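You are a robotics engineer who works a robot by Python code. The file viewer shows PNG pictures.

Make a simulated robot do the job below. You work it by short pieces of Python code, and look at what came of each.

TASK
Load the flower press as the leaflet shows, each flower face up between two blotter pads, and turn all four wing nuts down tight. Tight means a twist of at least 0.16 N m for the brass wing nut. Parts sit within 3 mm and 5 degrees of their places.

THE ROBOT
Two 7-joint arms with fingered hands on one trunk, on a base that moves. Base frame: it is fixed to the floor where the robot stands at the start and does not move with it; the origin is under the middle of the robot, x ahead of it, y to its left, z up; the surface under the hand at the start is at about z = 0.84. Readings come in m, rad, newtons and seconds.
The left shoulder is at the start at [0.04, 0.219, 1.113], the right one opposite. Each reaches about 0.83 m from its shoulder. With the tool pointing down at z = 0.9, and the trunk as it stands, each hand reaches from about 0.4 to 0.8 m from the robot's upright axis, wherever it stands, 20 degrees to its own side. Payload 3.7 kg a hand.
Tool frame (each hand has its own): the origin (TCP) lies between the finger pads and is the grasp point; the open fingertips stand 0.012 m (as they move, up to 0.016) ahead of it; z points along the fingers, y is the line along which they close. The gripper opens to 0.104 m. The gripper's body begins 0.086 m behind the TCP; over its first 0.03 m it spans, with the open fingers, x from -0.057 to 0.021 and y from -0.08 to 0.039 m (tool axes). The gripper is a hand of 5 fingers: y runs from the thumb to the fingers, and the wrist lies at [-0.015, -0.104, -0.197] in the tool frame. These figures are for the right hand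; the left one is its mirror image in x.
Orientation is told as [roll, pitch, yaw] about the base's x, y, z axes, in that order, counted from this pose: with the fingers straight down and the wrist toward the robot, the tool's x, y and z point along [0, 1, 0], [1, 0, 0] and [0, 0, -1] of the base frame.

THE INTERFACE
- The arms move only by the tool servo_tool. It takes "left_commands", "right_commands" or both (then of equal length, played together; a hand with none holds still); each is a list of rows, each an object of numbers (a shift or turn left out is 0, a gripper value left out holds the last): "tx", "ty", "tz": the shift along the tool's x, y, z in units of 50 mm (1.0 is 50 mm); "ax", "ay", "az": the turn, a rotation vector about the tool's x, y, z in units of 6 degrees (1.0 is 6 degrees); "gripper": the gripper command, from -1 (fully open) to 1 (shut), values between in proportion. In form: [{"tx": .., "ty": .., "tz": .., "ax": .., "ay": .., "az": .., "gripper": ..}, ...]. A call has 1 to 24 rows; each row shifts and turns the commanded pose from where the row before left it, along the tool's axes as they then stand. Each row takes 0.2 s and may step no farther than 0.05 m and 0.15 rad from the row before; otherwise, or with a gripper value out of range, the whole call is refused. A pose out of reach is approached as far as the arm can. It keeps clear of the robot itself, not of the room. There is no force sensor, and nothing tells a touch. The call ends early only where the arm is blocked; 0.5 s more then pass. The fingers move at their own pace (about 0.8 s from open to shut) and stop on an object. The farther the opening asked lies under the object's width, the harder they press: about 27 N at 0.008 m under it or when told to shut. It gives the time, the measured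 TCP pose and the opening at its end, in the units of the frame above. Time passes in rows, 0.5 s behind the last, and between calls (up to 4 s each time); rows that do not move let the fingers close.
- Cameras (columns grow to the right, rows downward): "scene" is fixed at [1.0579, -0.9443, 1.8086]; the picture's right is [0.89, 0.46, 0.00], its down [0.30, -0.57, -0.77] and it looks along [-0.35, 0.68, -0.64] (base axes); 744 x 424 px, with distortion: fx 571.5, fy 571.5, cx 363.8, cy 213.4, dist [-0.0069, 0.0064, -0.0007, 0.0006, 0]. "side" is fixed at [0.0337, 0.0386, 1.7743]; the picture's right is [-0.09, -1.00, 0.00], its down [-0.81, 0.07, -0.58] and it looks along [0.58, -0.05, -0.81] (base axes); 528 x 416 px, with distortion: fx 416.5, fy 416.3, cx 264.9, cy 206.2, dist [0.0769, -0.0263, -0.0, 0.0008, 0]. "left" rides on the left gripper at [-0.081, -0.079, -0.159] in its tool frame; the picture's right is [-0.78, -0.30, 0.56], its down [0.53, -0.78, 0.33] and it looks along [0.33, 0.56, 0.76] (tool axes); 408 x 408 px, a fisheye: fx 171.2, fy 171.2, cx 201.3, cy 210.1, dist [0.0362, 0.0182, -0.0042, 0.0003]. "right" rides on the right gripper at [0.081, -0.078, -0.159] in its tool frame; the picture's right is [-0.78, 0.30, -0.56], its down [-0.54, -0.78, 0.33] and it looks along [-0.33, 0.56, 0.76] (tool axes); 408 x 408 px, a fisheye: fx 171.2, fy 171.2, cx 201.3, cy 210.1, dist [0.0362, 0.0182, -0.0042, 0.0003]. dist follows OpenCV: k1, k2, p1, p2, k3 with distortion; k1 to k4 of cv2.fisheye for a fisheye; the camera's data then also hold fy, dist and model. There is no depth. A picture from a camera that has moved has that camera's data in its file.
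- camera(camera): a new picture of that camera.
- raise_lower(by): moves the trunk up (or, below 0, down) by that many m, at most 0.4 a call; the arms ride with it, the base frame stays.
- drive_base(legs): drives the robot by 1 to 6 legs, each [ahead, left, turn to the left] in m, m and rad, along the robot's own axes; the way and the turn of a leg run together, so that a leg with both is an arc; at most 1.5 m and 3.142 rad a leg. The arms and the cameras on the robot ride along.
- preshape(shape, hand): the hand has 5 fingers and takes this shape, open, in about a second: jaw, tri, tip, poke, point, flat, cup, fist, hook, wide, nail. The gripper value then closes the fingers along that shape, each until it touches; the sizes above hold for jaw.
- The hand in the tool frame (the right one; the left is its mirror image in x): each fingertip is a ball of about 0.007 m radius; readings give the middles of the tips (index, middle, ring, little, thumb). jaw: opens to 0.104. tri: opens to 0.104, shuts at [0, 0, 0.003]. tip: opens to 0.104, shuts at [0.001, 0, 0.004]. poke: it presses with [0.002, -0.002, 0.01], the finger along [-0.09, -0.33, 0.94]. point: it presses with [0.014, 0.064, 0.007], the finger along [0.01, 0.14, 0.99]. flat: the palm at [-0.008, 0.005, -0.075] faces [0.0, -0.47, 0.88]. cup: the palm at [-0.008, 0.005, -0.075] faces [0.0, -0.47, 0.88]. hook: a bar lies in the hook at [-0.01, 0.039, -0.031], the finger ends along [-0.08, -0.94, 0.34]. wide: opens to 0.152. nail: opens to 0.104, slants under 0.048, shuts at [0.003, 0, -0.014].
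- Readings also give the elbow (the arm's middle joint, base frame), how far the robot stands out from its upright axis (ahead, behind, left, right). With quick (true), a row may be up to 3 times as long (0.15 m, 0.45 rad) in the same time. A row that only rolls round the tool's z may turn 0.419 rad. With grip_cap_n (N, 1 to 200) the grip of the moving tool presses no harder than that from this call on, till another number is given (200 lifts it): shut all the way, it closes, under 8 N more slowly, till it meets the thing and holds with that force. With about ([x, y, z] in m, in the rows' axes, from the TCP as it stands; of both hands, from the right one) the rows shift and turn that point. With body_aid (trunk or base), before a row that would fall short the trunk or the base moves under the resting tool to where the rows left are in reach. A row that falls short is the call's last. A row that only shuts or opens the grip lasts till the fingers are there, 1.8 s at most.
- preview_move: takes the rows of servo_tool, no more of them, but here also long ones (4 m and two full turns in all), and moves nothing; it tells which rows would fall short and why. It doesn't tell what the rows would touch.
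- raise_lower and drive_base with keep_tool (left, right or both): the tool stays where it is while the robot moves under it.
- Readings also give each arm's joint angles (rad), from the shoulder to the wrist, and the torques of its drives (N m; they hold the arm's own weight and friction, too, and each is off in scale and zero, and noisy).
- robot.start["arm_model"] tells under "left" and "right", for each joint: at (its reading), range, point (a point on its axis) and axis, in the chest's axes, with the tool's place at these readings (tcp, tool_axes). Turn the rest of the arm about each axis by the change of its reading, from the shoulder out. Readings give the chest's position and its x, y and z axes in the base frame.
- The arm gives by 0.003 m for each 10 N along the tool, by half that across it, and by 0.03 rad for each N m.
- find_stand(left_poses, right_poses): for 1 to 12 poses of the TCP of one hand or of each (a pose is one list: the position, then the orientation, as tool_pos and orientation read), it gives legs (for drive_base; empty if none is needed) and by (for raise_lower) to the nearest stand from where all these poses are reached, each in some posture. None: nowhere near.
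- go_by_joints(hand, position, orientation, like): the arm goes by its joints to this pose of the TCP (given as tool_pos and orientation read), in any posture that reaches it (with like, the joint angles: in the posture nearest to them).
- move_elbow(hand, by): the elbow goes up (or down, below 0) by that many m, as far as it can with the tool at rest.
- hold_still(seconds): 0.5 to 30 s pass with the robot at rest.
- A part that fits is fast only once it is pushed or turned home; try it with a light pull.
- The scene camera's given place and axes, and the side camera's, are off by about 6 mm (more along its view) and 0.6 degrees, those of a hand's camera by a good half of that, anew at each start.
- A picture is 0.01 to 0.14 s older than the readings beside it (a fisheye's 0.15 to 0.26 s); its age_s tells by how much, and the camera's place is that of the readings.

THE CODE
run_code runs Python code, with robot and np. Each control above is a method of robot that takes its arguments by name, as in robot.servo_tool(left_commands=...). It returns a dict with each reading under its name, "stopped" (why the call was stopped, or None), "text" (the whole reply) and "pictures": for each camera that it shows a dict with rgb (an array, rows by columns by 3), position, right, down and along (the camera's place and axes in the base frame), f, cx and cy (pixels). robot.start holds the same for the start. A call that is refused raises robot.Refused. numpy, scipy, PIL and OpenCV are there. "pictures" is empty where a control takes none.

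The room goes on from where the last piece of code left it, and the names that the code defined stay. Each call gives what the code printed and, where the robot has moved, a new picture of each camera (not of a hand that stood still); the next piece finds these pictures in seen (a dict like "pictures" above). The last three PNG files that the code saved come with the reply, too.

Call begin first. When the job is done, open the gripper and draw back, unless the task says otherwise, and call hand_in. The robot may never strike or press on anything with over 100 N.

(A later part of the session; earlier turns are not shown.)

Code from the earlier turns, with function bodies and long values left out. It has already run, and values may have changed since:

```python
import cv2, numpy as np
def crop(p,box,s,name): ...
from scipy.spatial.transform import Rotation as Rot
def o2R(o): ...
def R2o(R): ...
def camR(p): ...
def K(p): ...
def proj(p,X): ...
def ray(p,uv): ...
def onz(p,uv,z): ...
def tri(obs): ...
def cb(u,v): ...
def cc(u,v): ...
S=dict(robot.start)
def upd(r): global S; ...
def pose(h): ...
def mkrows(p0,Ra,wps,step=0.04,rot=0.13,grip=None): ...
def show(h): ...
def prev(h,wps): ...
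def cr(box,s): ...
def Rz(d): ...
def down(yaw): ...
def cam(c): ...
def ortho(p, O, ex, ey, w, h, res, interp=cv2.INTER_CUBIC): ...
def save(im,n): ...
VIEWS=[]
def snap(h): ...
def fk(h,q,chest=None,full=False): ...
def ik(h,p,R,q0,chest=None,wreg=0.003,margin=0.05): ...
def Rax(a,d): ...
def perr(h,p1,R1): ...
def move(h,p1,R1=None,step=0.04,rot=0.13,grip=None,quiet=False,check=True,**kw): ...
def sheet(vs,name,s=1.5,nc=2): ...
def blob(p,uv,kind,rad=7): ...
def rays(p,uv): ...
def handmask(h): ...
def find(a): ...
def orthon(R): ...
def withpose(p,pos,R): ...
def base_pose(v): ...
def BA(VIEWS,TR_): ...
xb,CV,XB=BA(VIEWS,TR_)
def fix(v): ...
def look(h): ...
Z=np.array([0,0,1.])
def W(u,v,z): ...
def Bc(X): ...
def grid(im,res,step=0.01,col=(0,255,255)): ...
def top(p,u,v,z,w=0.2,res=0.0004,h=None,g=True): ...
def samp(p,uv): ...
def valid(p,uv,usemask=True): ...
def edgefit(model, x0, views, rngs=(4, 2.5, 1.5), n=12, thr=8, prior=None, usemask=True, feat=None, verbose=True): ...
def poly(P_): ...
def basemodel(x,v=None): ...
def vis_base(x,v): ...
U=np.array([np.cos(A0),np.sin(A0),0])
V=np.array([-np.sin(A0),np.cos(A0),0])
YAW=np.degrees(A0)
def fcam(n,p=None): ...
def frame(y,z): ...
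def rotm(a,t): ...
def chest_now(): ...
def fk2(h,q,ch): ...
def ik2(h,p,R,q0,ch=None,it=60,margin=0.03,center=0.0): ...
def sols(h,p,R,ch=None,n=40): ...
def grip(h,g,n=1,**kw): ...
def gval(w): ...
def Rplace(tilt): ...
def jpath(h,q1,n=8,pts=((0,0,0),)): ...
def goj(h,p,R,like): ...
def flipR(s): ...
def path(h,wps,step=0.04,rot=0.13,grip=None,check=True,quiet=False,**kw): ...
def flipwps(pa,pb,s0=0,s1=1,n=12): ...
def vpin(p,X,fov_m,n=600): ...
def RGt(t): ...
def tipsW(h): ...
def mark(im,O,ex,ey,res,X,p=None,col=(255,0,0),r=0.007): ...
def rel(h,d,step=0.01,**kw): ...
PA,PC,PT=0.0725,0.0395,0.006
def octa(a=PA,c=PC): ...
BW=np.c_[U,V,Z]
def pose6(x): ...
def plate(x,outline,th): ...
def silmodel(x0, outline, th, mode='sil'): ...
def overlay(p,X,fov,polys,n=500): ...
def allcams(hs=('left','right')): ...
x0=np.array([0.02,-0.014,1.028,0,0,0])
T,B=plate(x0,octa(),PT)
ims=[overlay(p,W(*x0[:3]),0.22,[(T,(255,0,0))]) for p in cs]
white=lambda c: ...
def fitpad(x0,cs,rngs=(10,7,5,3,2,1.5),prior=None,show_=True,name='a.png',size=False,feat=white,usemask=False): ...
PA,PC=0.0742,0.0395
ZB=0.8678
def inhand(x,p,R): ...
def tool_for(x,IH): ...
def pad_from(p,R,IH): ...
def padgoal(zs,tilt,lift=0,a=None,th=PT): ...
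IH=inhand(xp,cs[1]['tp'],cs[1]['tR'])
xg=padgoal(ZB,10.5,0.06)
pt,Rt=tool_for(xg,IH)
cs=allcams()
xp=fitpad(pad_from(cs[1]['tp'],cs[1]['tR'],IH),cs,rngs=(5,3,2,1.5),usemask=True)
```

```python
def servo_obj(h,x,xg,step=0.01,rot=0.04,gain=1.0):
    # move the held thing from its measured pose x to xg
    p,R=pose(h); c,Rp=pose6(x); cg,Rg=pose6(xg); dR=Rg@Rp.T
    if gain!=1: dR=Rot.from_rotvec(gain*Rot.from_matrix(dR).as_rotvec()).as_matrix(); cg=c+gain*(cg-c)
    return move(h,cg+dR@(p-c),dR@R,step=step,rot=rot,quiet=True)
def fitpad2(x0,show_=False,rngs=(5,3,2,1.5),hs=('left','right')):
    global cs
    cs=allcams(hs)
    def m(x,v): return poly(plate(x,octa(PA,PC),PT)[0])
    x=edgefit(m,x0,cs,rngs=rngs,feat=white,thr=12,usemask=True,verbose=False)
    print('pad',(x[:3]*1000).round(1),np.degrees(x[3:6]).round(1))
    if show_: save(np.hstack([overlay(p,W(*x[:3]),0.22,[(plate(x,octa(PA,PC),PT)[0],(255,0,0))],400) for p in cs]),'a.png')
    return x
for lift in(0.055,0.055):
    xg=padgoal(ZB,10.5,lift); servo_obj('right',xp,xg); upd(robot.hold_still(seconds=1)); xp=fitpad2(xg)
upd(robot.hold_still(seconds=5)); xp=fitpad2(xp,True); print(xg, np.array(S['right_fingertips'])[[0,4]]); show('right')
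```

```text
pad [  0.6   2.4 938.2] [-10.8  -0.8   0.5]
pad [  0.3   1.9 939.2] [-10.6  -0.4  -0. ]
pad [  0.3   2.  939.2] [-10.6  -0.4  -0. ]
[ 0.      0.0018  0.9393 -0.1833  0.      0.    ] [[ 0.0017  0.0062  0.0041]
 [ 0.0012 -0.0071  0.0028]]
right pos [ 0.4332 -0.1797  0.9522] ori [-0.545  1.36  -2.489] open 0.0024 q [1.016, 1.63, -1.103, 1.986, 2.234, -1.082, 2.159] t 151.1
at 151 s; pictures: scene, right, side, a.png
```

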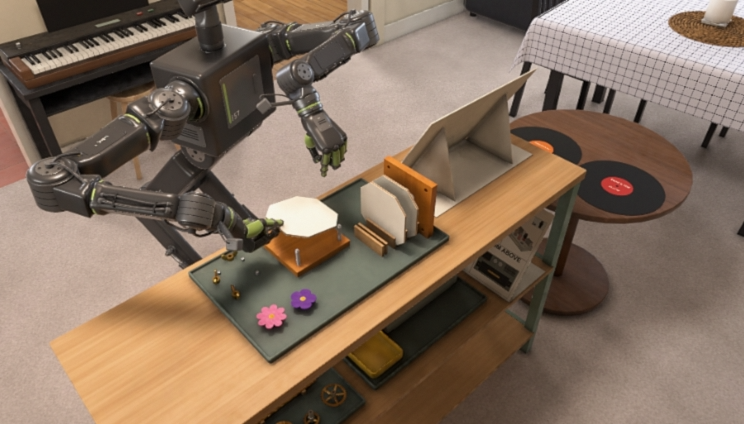

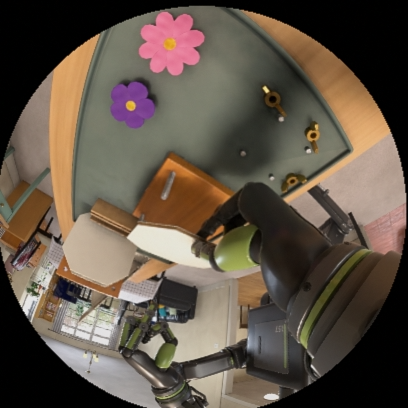

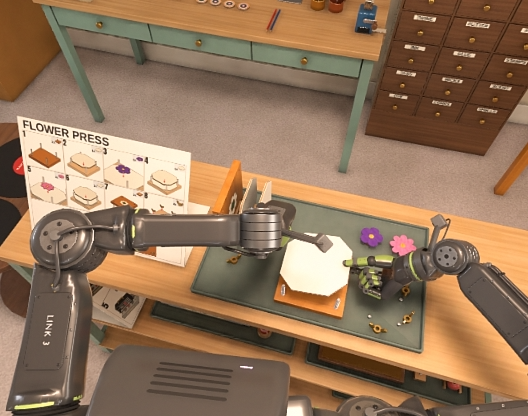

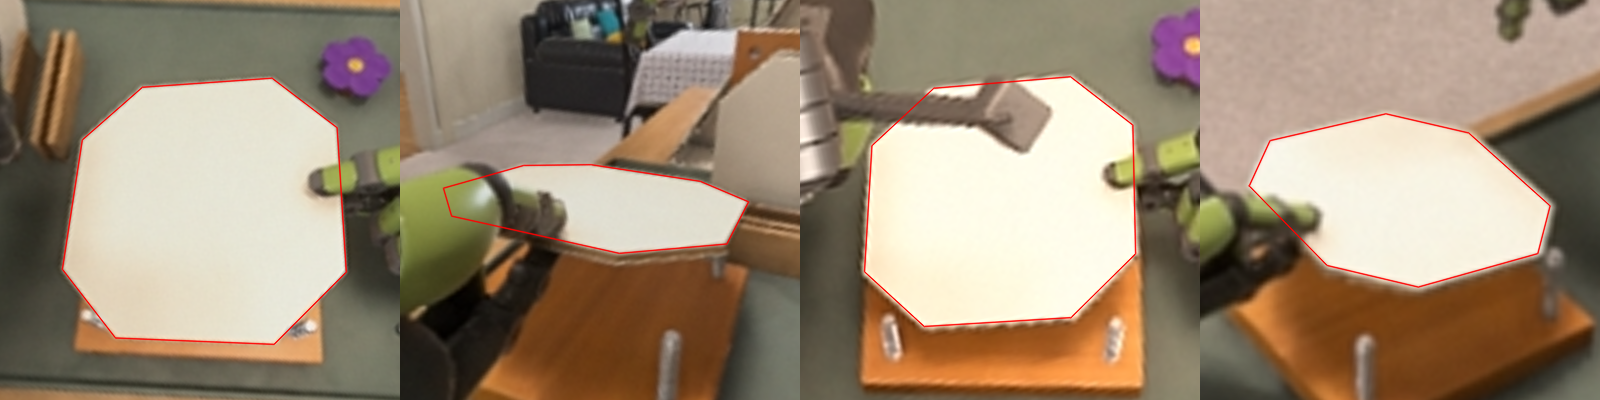

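```python
for lift in(0.025,0.006):
    xg=padgoal(ZB,10.5,lift); servo_obj('right',xp,xg); xp=fitpad2(xg,True)
show('right'); print(Bc(tipsW('right')))
```

```text
pad [  0.4   1.7 908.3] [-11.4  -4.5   0.5]
pad [  1.6   1.4 888.9] [-11.1  -6.1   0.6]
right pos [ 0.4331 -0.179   0.9028] ori [-0.894  1.322 -2.84 ] open 0.0026 q [0.93, 1.58, -1.178, 1.916, 2.278, -1.025, 2.068] t 153.2
[[ 0.0058 -0.0636  0.8968]
 [-0.005  -0.1235  0.916 ]
 [-0.0206 -0.1294  0.9235]
 [-0.0319 -0.1324  0.9265]
 [ 0.0055 -0.062   0.909 ]]
at 153 s; pictures: scene, right, side, a.png
```

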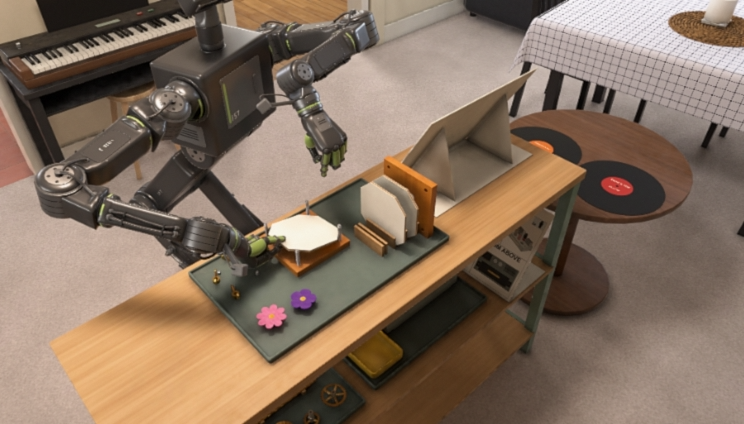

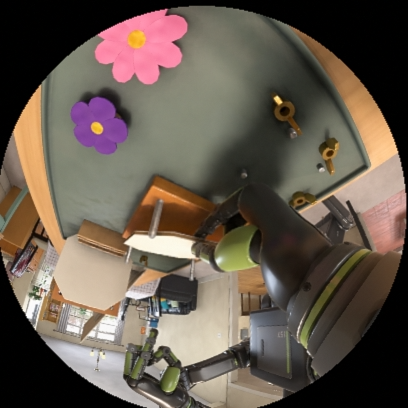

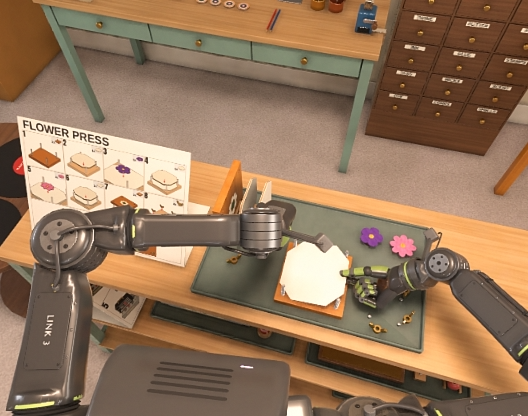

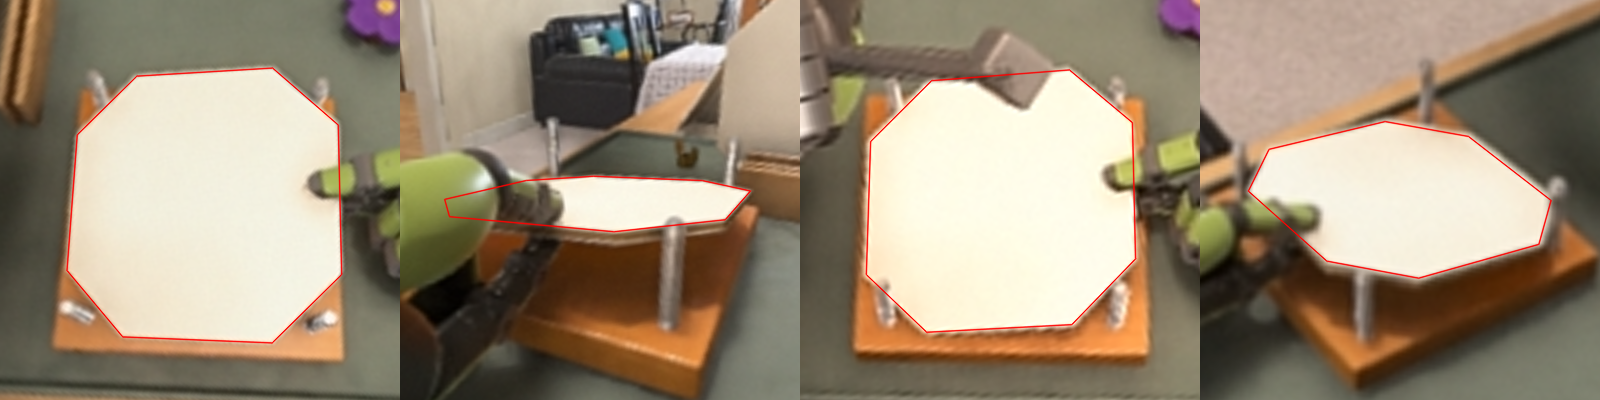

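```python
xg=padgoal(ZB,10.5,-0.0005); xg[4]=xp[4]*0.6; servo_obj('right',xp,xg,step=0.004); xp=fitpad2(xg,True); print(padgoal(ZB,10.5))
T,B=plate(xp,octa(PA,PC),PT); print(Bc(B)[[6,7]])
def tipidx(h): return tipsW(h)[0]
RL=down(YAW); off=np.array(S['left_fingertips'][0])
move('left',W(0,0.066,0.95)-RL@off,RL,quiet=True)
move('left',W(0,0.066,0.895)-RL@off,RL,step=0.015); print(Bc(tipsW('left')))
xp=fitpad2(xp,True)
```

```text
pad [  0.9   1.9 885.2] [-9.2 -3.6 -0.4]
[ 0.      0.0018  0.8843 -0.1833  0.      0.    ]
[[-0.037   0.0749  0.868 ]
 [ 0.0418  0.0744  0.873 ]]
left pos [ 0.4751 -0.0467  0.898 ] ori [ 0.002  0.001 -0.357] open 0.0 q [1.578, -0.04, -1.628, 1.658, -2.208, 1.384, -1.719] t 156.9
[[-0.002   0.0695  0.895 ]
 [-0.0077  0.0825  0.9447]
 [-0.0104  0.0981  0.9534]
 [-0.0126  0.1098  0.9594]
 [-0.0063  0.0679  0.9391]]
pad [  1.    1.8 883.4] [-9.4  0.4  0.3]
at 157 s; pictures: scene, right, left, side, a.png
```

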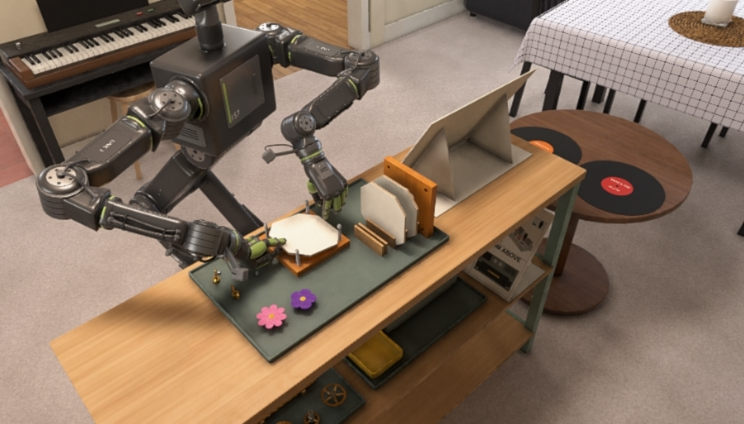

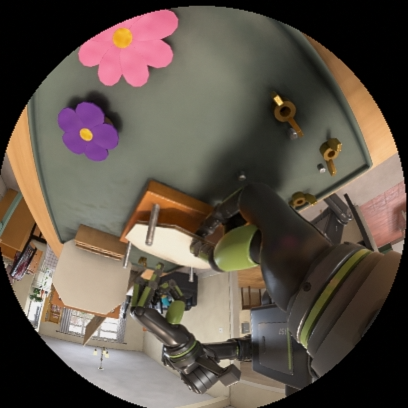

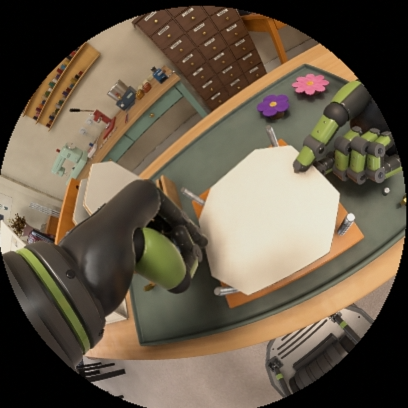

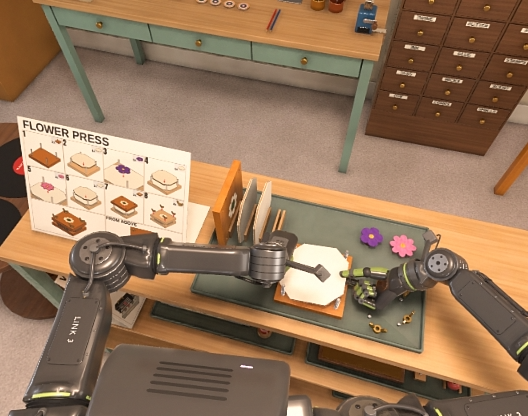

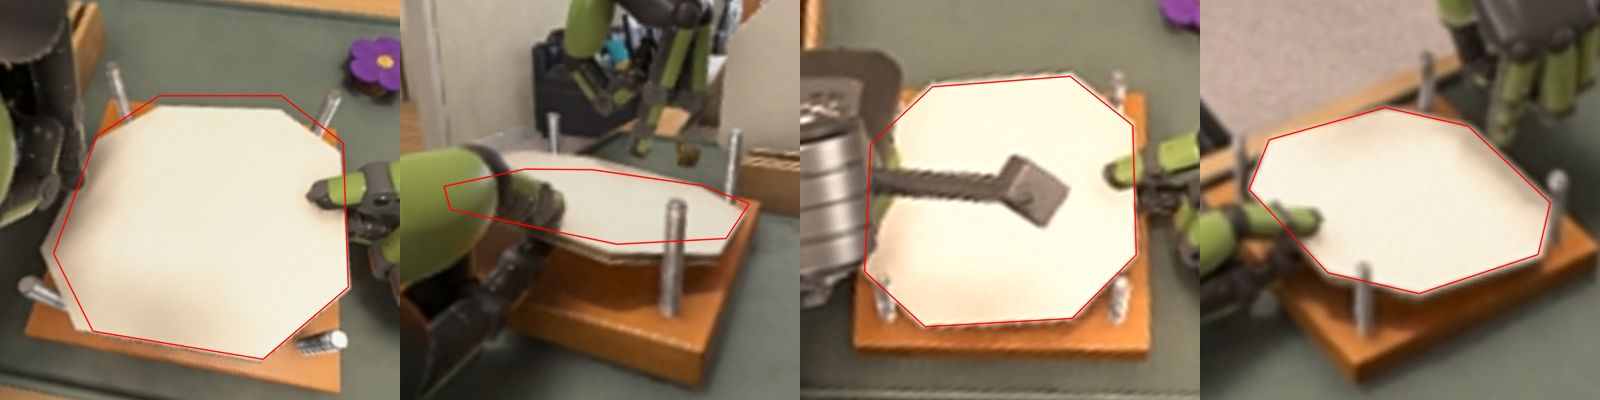

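```python
for k in range(3):
    xp=fitpad2(xp,True,rngs=(14,10,7,5,3,2,1.5)); print(np.array(S['right_fingertips'])[[0,4]].ravel(),S['t'])
    upd(robot.hold_still(seconds=1.0))
```

```text
pad [  1.    1.7 883.4] [-9.5  0.4  0.1]
[ 0.0088  0.0062  0.0041  0.003  -0.0066  0.0026] 156.9
pad [ -2.3   2.9 889. ] [-5.9 11.8 -0.9]
[ 0.002   0.0073  0.003   0.0018 -0.0068  0.0034] 157.9
pad [ -2.2   3.1 890.4] [-5.1 13.1 -1.3]
[ 0.0013  0.0064  0.0035  0.0018 -0.0068  0.0034] 158.9
at 160 s; pictures: scene, side, a.png
```

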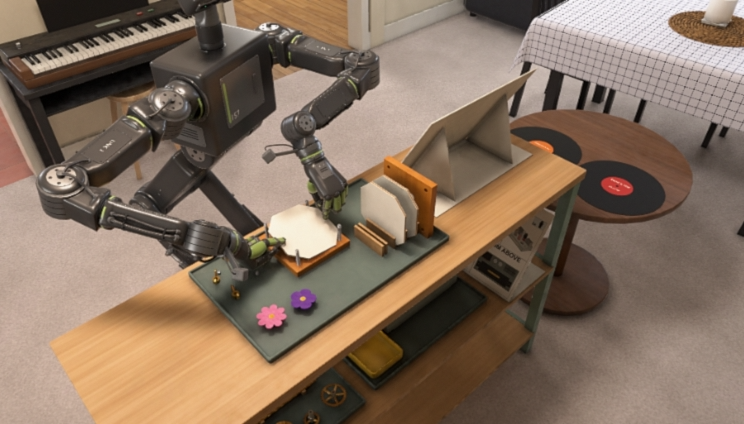

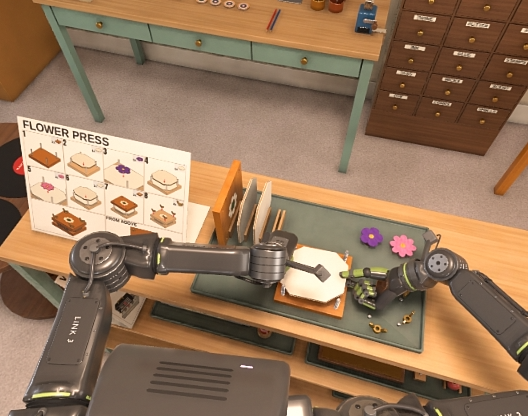

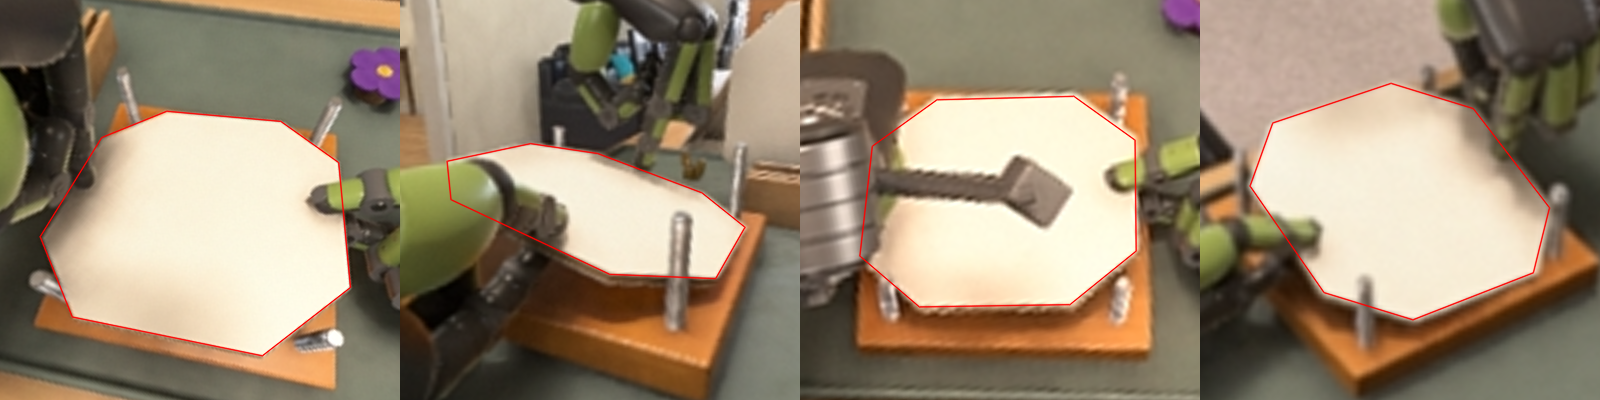

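```python
rel('left',[0,0,0.008])
grip('right',1,2,grip_cap_n=3); xp=fitpad2(xp,False,rngs=(14,10,7,5,3,2,1.5))
p,R=pose('right'); rows=mkrows(p,R,[(p+[0,0,0.003],R)],0.001,grip=gval(0.012)); upd(robot.servo_tool(right_commands=rows))
upd(robot.hold_still(seconds=1.0)); show('right'); print(Bc(tipsW('right'))[[0,4]])
xp=fitpad2(padgoal(ZB,10),True,rngs=(10,7,5,3,2,1.5))
```

```text
pad [ -2.    2.3 889. ] [-6.9 10.6 -1.8]
right pos [ 0.4308 -0.1793  0.8994] ori [-0.998  1.289 -2.946] open 0.0091 q [0.967, 1.569, -1.225, 1.897, 2.297, -1.045, 2.077] t 163.4
[[-0.0014 -0.0645  0.8876]
 [ 0.0043 -0.0619  0.9099]]
pad [ -2.2   1.  884.4] [-11.   -0.   -0.8]
at 163 s; pictures: scene, right, left, side, a.png
```

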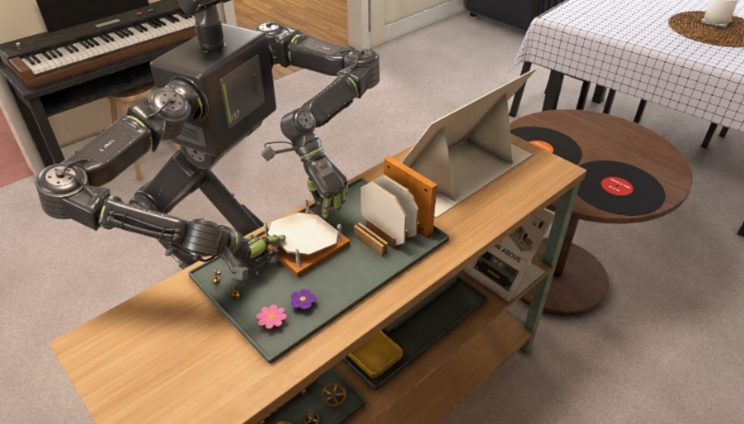

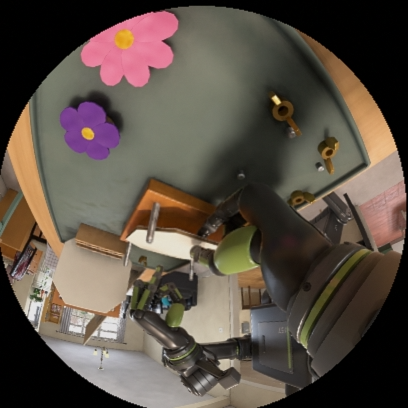

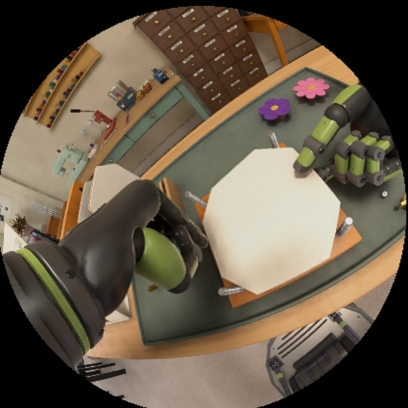

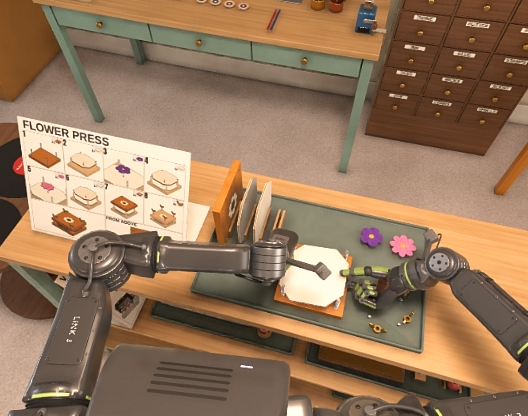

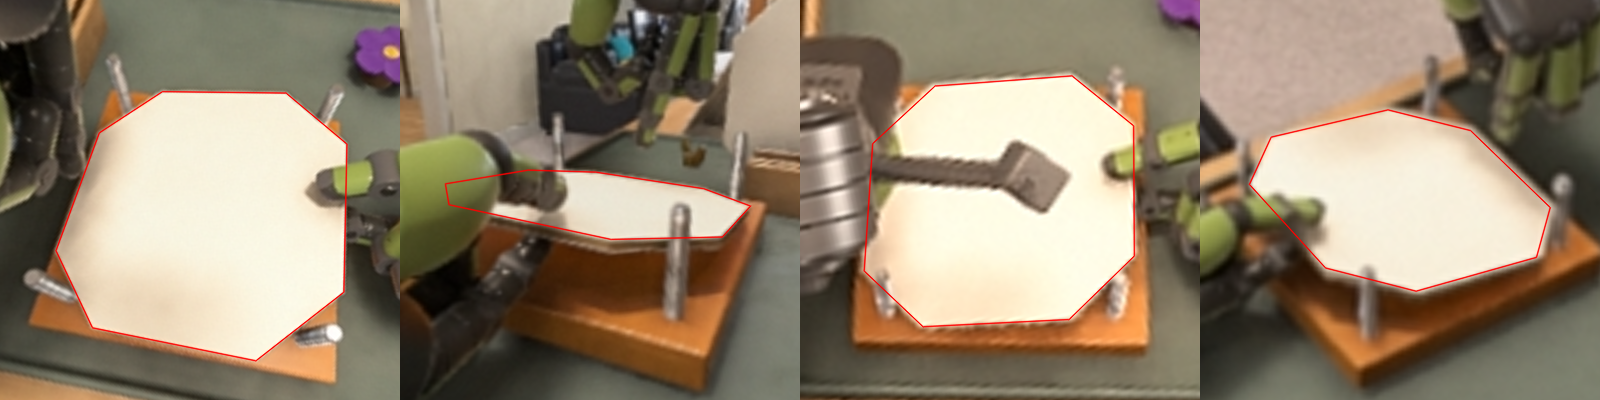

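```python
def tip_to(h,X,step=0.005,i=0):
    d=np.array(X)-tipsW(h)[i]; rel(h,d,step)
def rel2(dl,dr,n=2,**kw):
    c={}
    for h,d in(('left',dl),('right',dr)):
        t=pose(h)[1].T@np.array(d)/n/0.05; c[h+'_commands']=[dict(tx=float(t[0]),ty=float(t[1]),tz=float(t[2]))]*n
    return upd(robot.servo_tool(**c,**kw))
tip_to('left',W(-0.002,0.065,0.889)); print(Bc(tipsW('left'))[0],S['left_joint torques'])
for k in range(4):
    rel('left',[0,0,-0.002],0.002); print(Bc(tipsW('left'))[0],S['left_tool_pos'][2],S['left_fingertips'][0],S['left_joint torques'])
xp=fitpad2(xp,True)
save(vpin(cs[1],tipsW('left')[0],0.08),'b.png')
```

```text
[-0.0014  0.0644  0.8902] [15.39, 0.24, 8.03, 0.45, -0.77, -0.26, 0.28]
[-0.0012  0.0642  0.8863] 0.8893 [-0.0034, 0.0017, 0.003] [14.93, -0.71, 7.47, 0.33, -0.67, -0.25, 0.1]
[-0.0012  0.064   0.8863] 0.8893 [-0.0034, 0.0017, 0.003] [14.54, -0.43, 7.78, -0.36, -0.68, -0.36, 0.2]
[-0.0037  0.0648  0.8833] 0.8858 [-0.0033, 0.0007, 0.0025] [14.14, -0.94, 6.73, 0.88, 0.04, -0.1, 0.01]
[-0.0041  0.0659  0.8831] 0.8858 [-0.0018, 0.0001, 0.0027] [13.72, -0.83, 6.3, 0.17, -0.34, -0.05, 0.13]
pad [ -2.6   1.6 883.7] [-10.8  -0.   -0.6]
at 167 s; pictures: scene, left, side, a.png, b.png
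```

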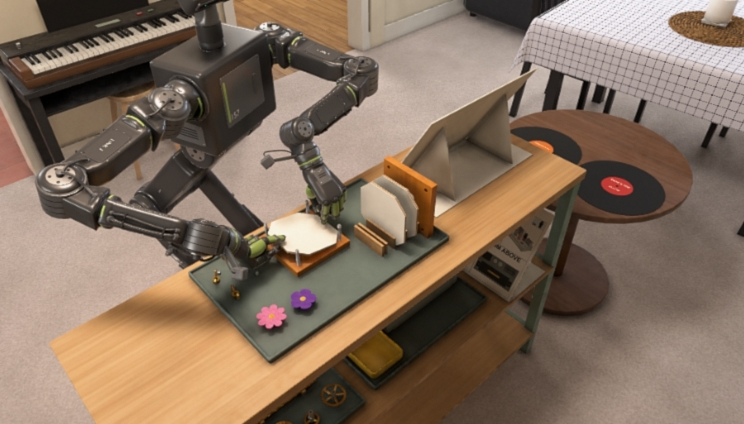

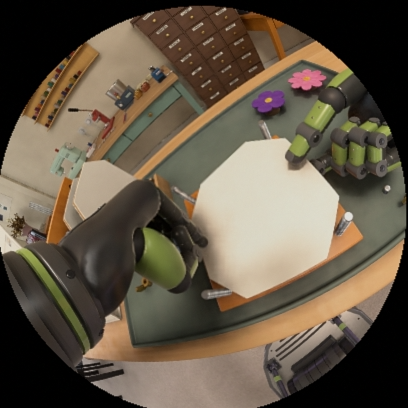

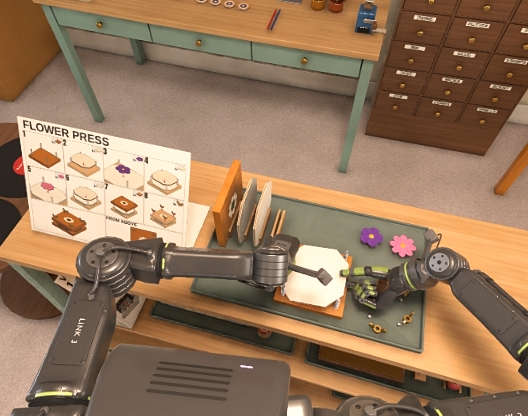

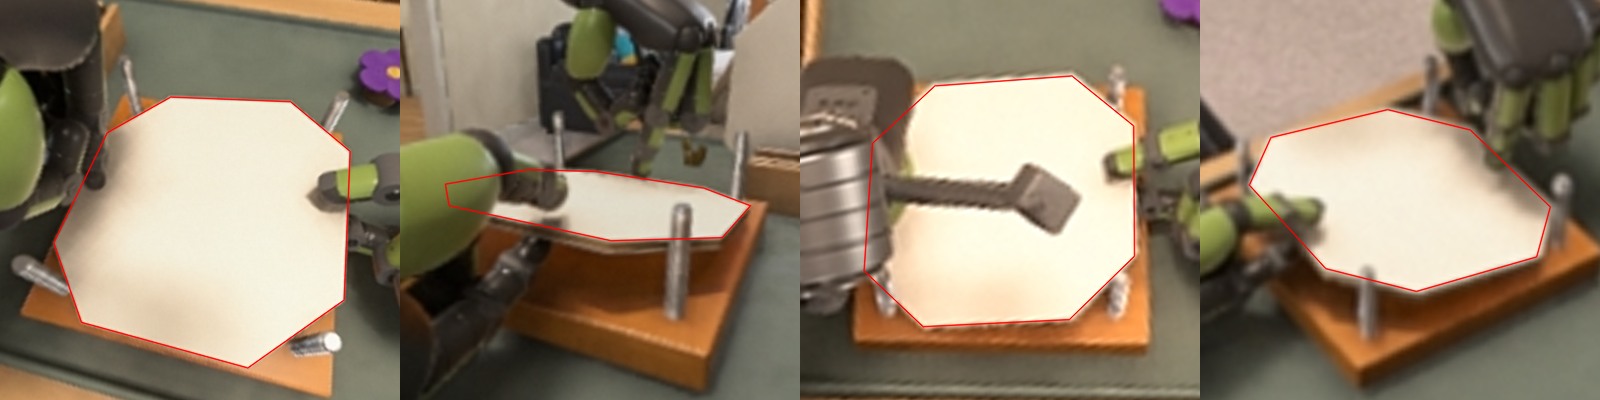

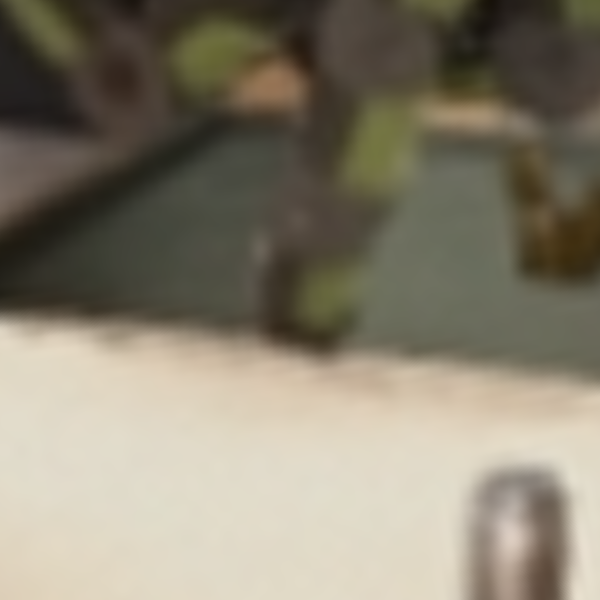

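```python
rel2(0.003*U,0.0022*U,3); xp=fitpad2(xp); print(Bc(tipsW('left'))[0],Bc(tipsW('right'))[0],S['left_joint torques'])
```

```text
pad [ -1.4   2.  884. ] [-10.3  -0.1  -0.1]
[0.     0.0652 0.883 ] [ 0.0012 -0.0647  0.8867] [13.9, -1.04, 6.73, 0.16, -0.56, -0.18, 0.2]
at 168 s; pictures: scene, side
```

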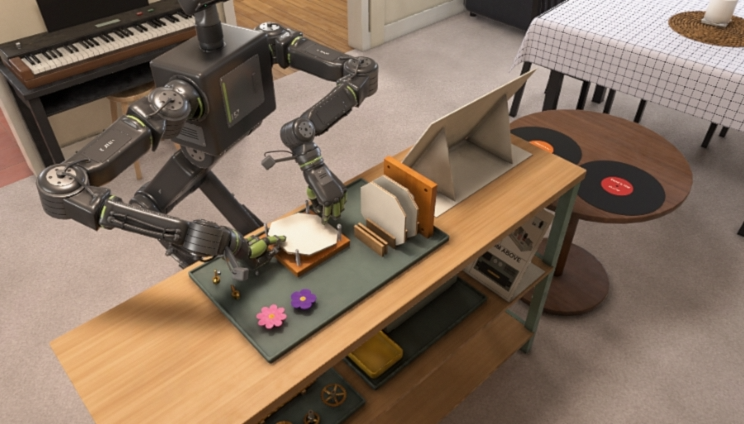

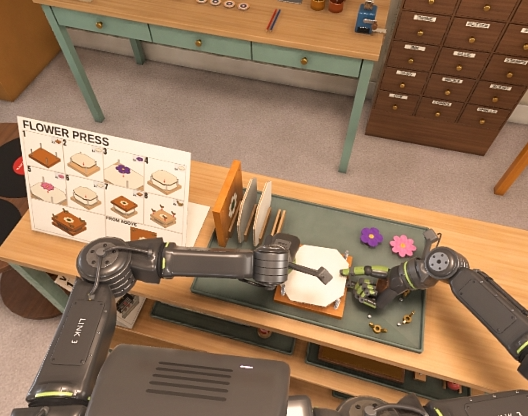

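```python
rel2(0.0012*U,0.0012*U,2); xp=fitpad2(xp)
rel('right',-0.008*V-0.001*Z,0.002); xp=fitpad2(xp)
rel('right',-0.008*V-0.003*Z,0.002); print(Bc(tipsW('right'))[0])
rel('right',-0.012*V,0.002); print(Bc(tipsW('right'))[0])
xp=fitpad2(padgoal(ZB,0),True,rngs=(8,5,3,2,1.5))
```

```text
pad [ -0.3   1.7 884.3] [-10.7  -0.   -0. ]
pad [  1.3   0.5 882.9] [-9.9 -0.   0.1]
[ 0.0024 -0.0816  0.8824]
[ 0.0025 -0.0927  0.8842]
pad [ -1.2  -0.6 870.8] [-0.  -0.1  0.2]
at 174 s; pictures: scene, right, side, a.png
```

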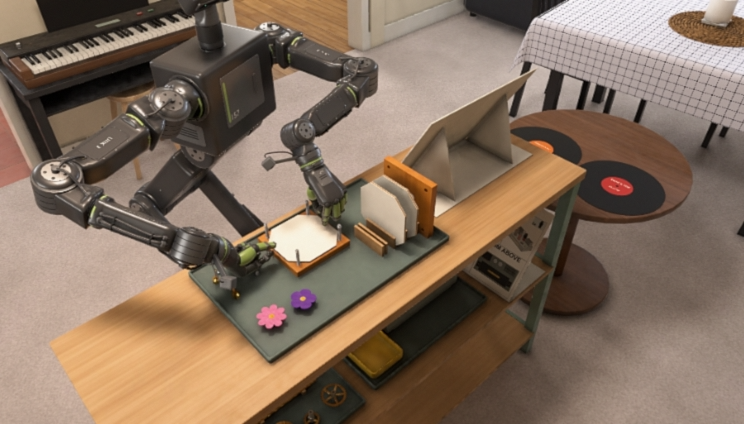

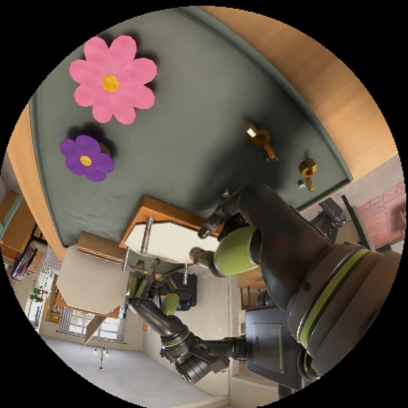

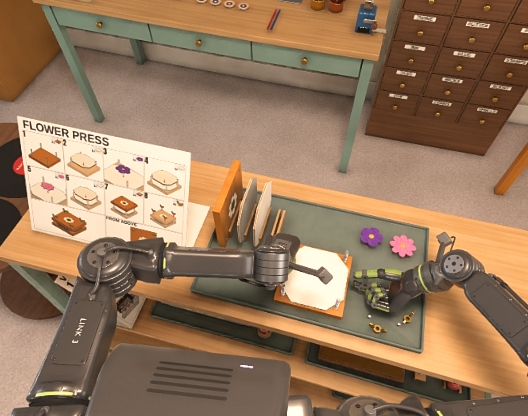

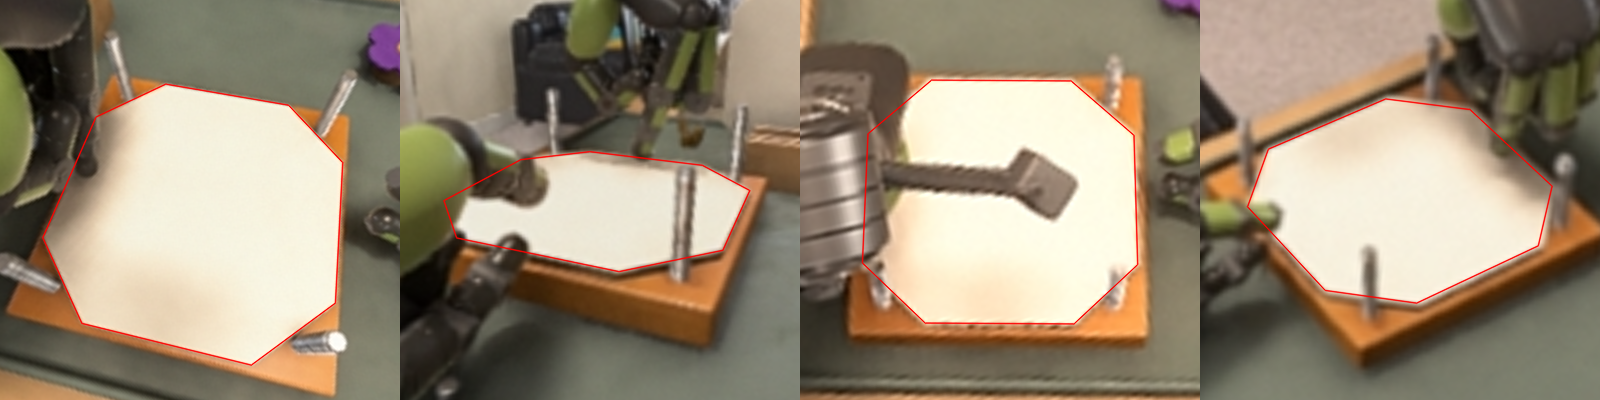

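```python
rel('left',[0,0,0.012],0.004); rel('right',-0.01*V+0.06*Z,0.02)
move('left',W(0.04,0.07,1.03),down(YAW),quiet=True)
move('right',W(0.02,-0.10,1.03),Rplace(0),quiet=True)
def relmeas(views,zc,name='a.png'):
    out=[]; ims=[]
    for p in views:
        xb_=edgefit(vis_base,[0,0,ZB,0,0.0791,0.0792],[p],rngs=(2.5,1.5),prior=[.01,.01,1e-5,.05,1e-5,1e-5],feat=lambda c:np.clip(c[...,0:1]-c[...,1:2],0,255),verbose=False)
        x=edgefit(lambda x,v:poly(plate(x,octa(PA,PC),PT)[0]),[0,0,zc,0,0,0],[p],rngs=(5,3,2,1.5),feat=white,thr=12,prior=[.02,.02,1e-4,1e-3,1e-3,.2],verbose=False)
        print(p.get('h','fixed'),'base',(xb_[:2]*1000).round(1),'pad',(x[:2]*1000).round(1),np.degrees(x[5]).round(1))
        ims.append(top(p,0,0,zc+PT/2,0.2,0.0004))
    save(np.hstack(ims),name)
relmeas([look('left'),fcam('side'),fcam('scene')],ZB+PT/2)
```

```text
left base [ 1.9 -0.1] pad [-0.5 -0. ] 0.1
fixed base [-2.6 -1.2] pad [-0.6 -0.1] 0.1
fixed base [-2.1  2.6] pad [-0.3  0.4] -0.1
at 179 s; pictures: scene, right, left, side, a.png
```

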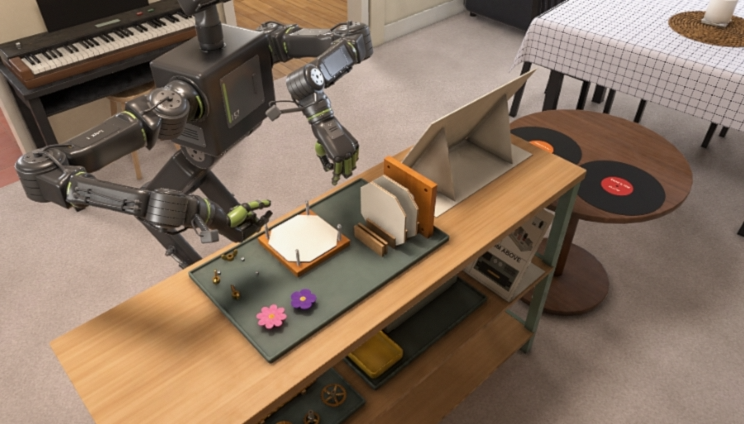

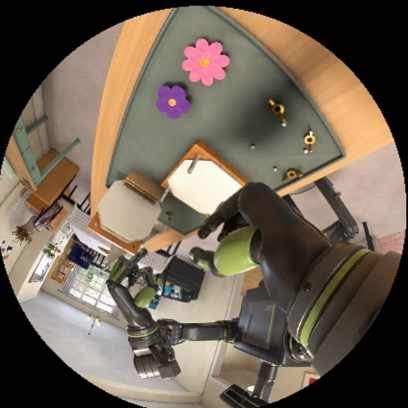

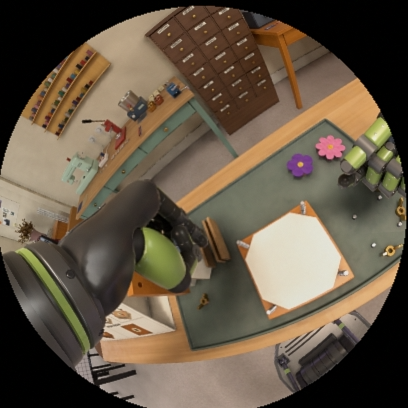

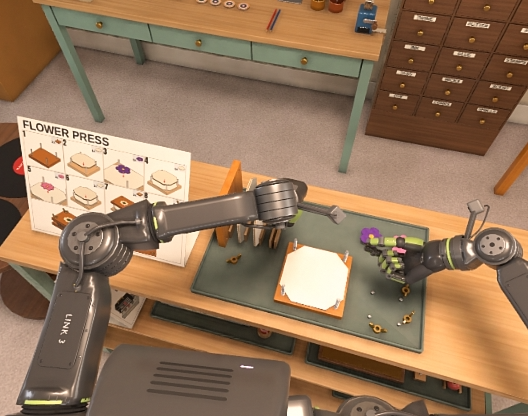

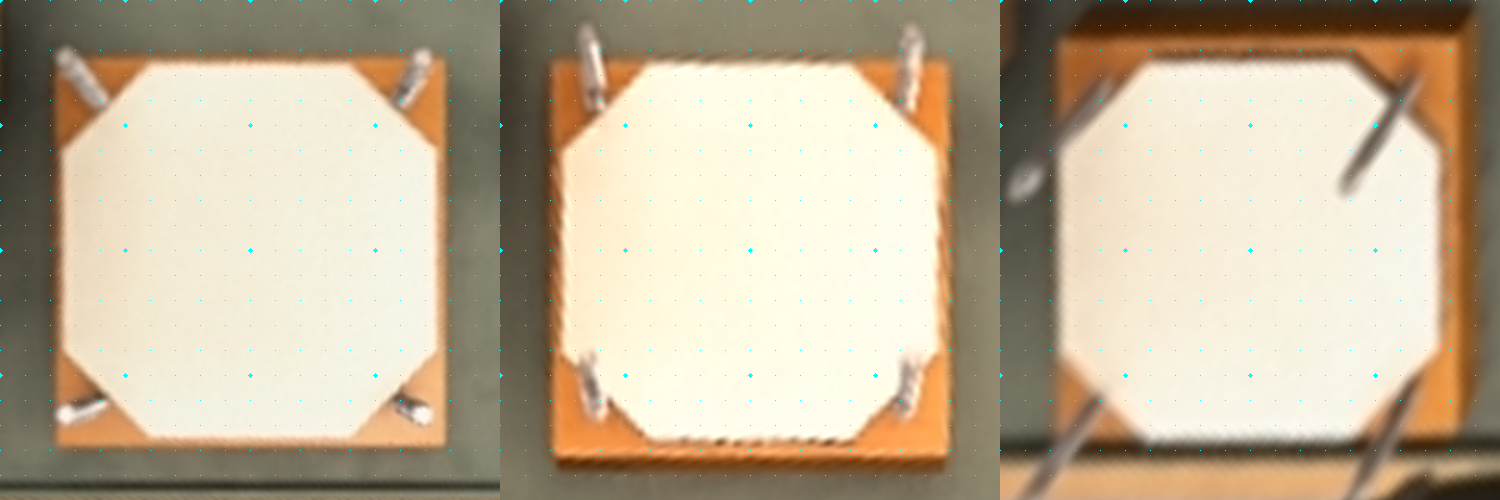

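```python
move('left',W(-0.12,0.24,1.10),down(YAW),quiet=True)
path('right',flipwps(W(0.02,-0.10,1.03),W(0.1,-0.10,1.05),1,0),rot=0.135,quiet=True)
grip('right',gval(0.08),grip_cap_n=5)
move('right',W(0.17,-0.16,0.96),down(YAW+45))
pr=look('right')
ims=[top(p,0.147,-0.156,0.866,0.16,0.0002,0.08) for p in(pr,CV[2])]
save(np.vstack(ims),'a.png')
# leaflet panels 3 and 5, stretched back to a top view
pL=[v for v in VIEWS if v['h']=='left']
```

```text
right pos [ 0.5567 -0.3261  0.9593] ori [ 0.001 -0.003  0.433] open 0.0819 q [1.171, 1.286, -0.913, 1.497, 1.613, -1.21, -0.284] t 188.5
at 188 s; pictures: scene, right, left, side, a.png
```

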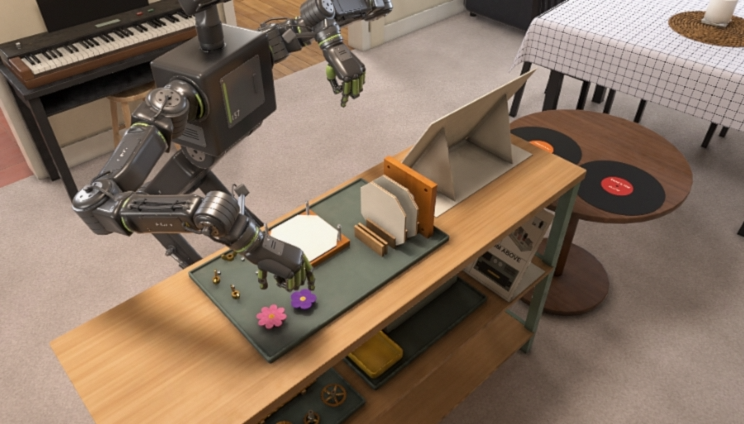

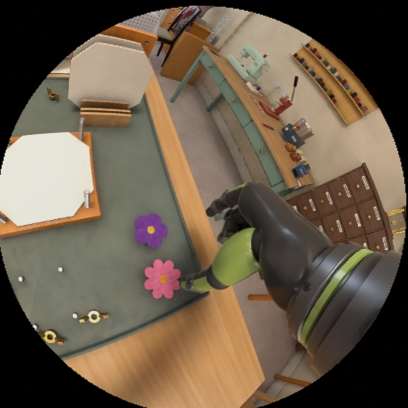

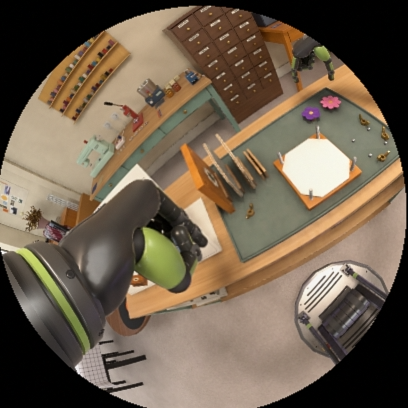

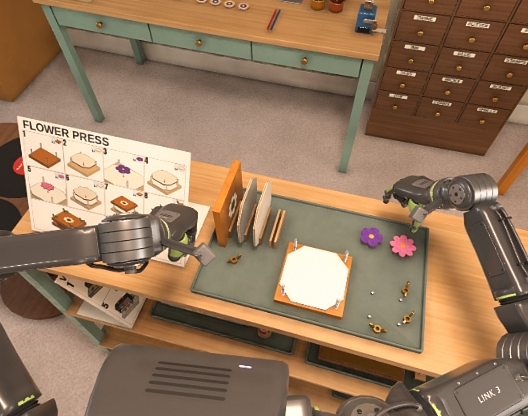

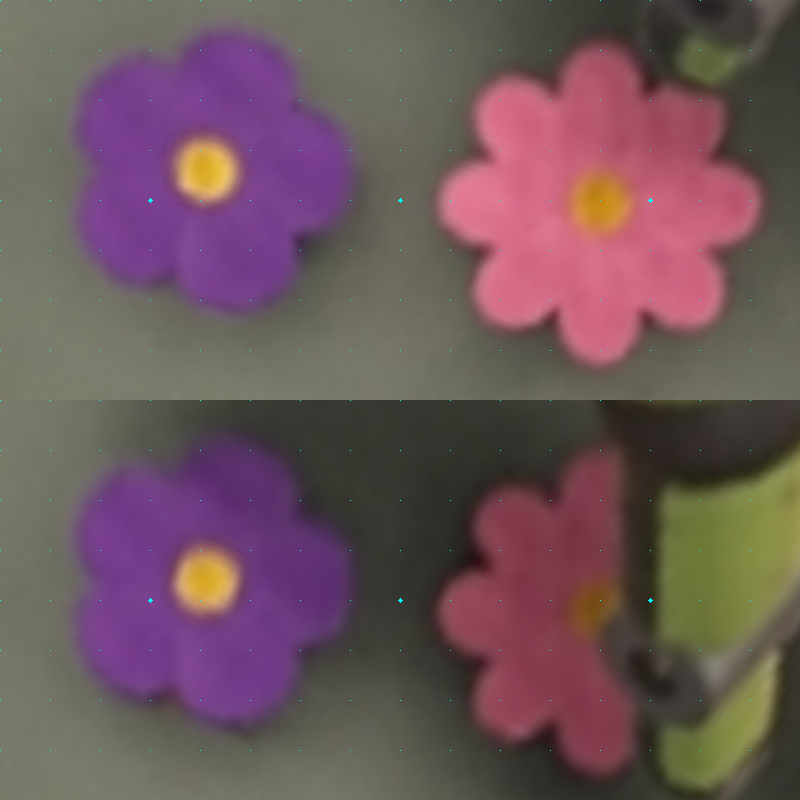

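```python
def look(h,wait=0):
    if wait: upd(robot.hold_still(seconds=wait))
    p=fix(snap(h)); VIEWS.pop() if len(VIEWS)>40 else None
    S[h+'_tool_pos']=list(p['tp']); S[h+'_orientation']=list(R2o(p['tR'])); return p
def yellow(p,X,rad=9):
    b=blob(p,proj(p,X)[0],'y',rad); return b
upd(robot.preshape(shape='tri',hand='right')); grip('right',gval(0.072),grip_cap_n=3); print(S['right_fingertips'])
RF=down(YAW+54); FP=W(0.1504,-0.1172,0.8668)
move('right',FP+RF@[0,0.0012,0]+[0,0,0.03],RF,step=0.02)
pr=look('right',0.5); Xf=onz(pr,yellow(pr,FP,12),0.8668); print(Bc(Xf),Bc(pr['tp']))
O=W(0.15,-0.117,0.866)
save(np.hstack([mark(top(pr,0.15,-0.117,0.866,0.14,0.00025),O,-V,U,0.00025,tipsW('right')[[0,1,4]]),mark(top(pr,0.15,-0.117,0.866,0.14,0.00025),O,-V,U,0.00025,tipsW('right')[[0,1,4]],pr)]),'a.png')
```

```text
[[0.0078, 0.0437, 0.0041], [-0.0087, 0.0434, 0.0038], [-0.0259, -0.0069, -0.0557], [-0.0363, -0.0077, -0.0616], [0.0002, -0.0435, 0.0031]]
right pos [ 0.554  -0.2773  0.8958] ori [0.001 0.005 0.584] open 0.0718 q [1.038, 1.248, -0.948, 1.574, 1.62, -1.073, -0.363] t 191.7
[ 0.151  -0.1172  0.8668] [ 0.1513 -0.1148  0.8947]
at 192 s; pictures: scene, right, side, a.png
```

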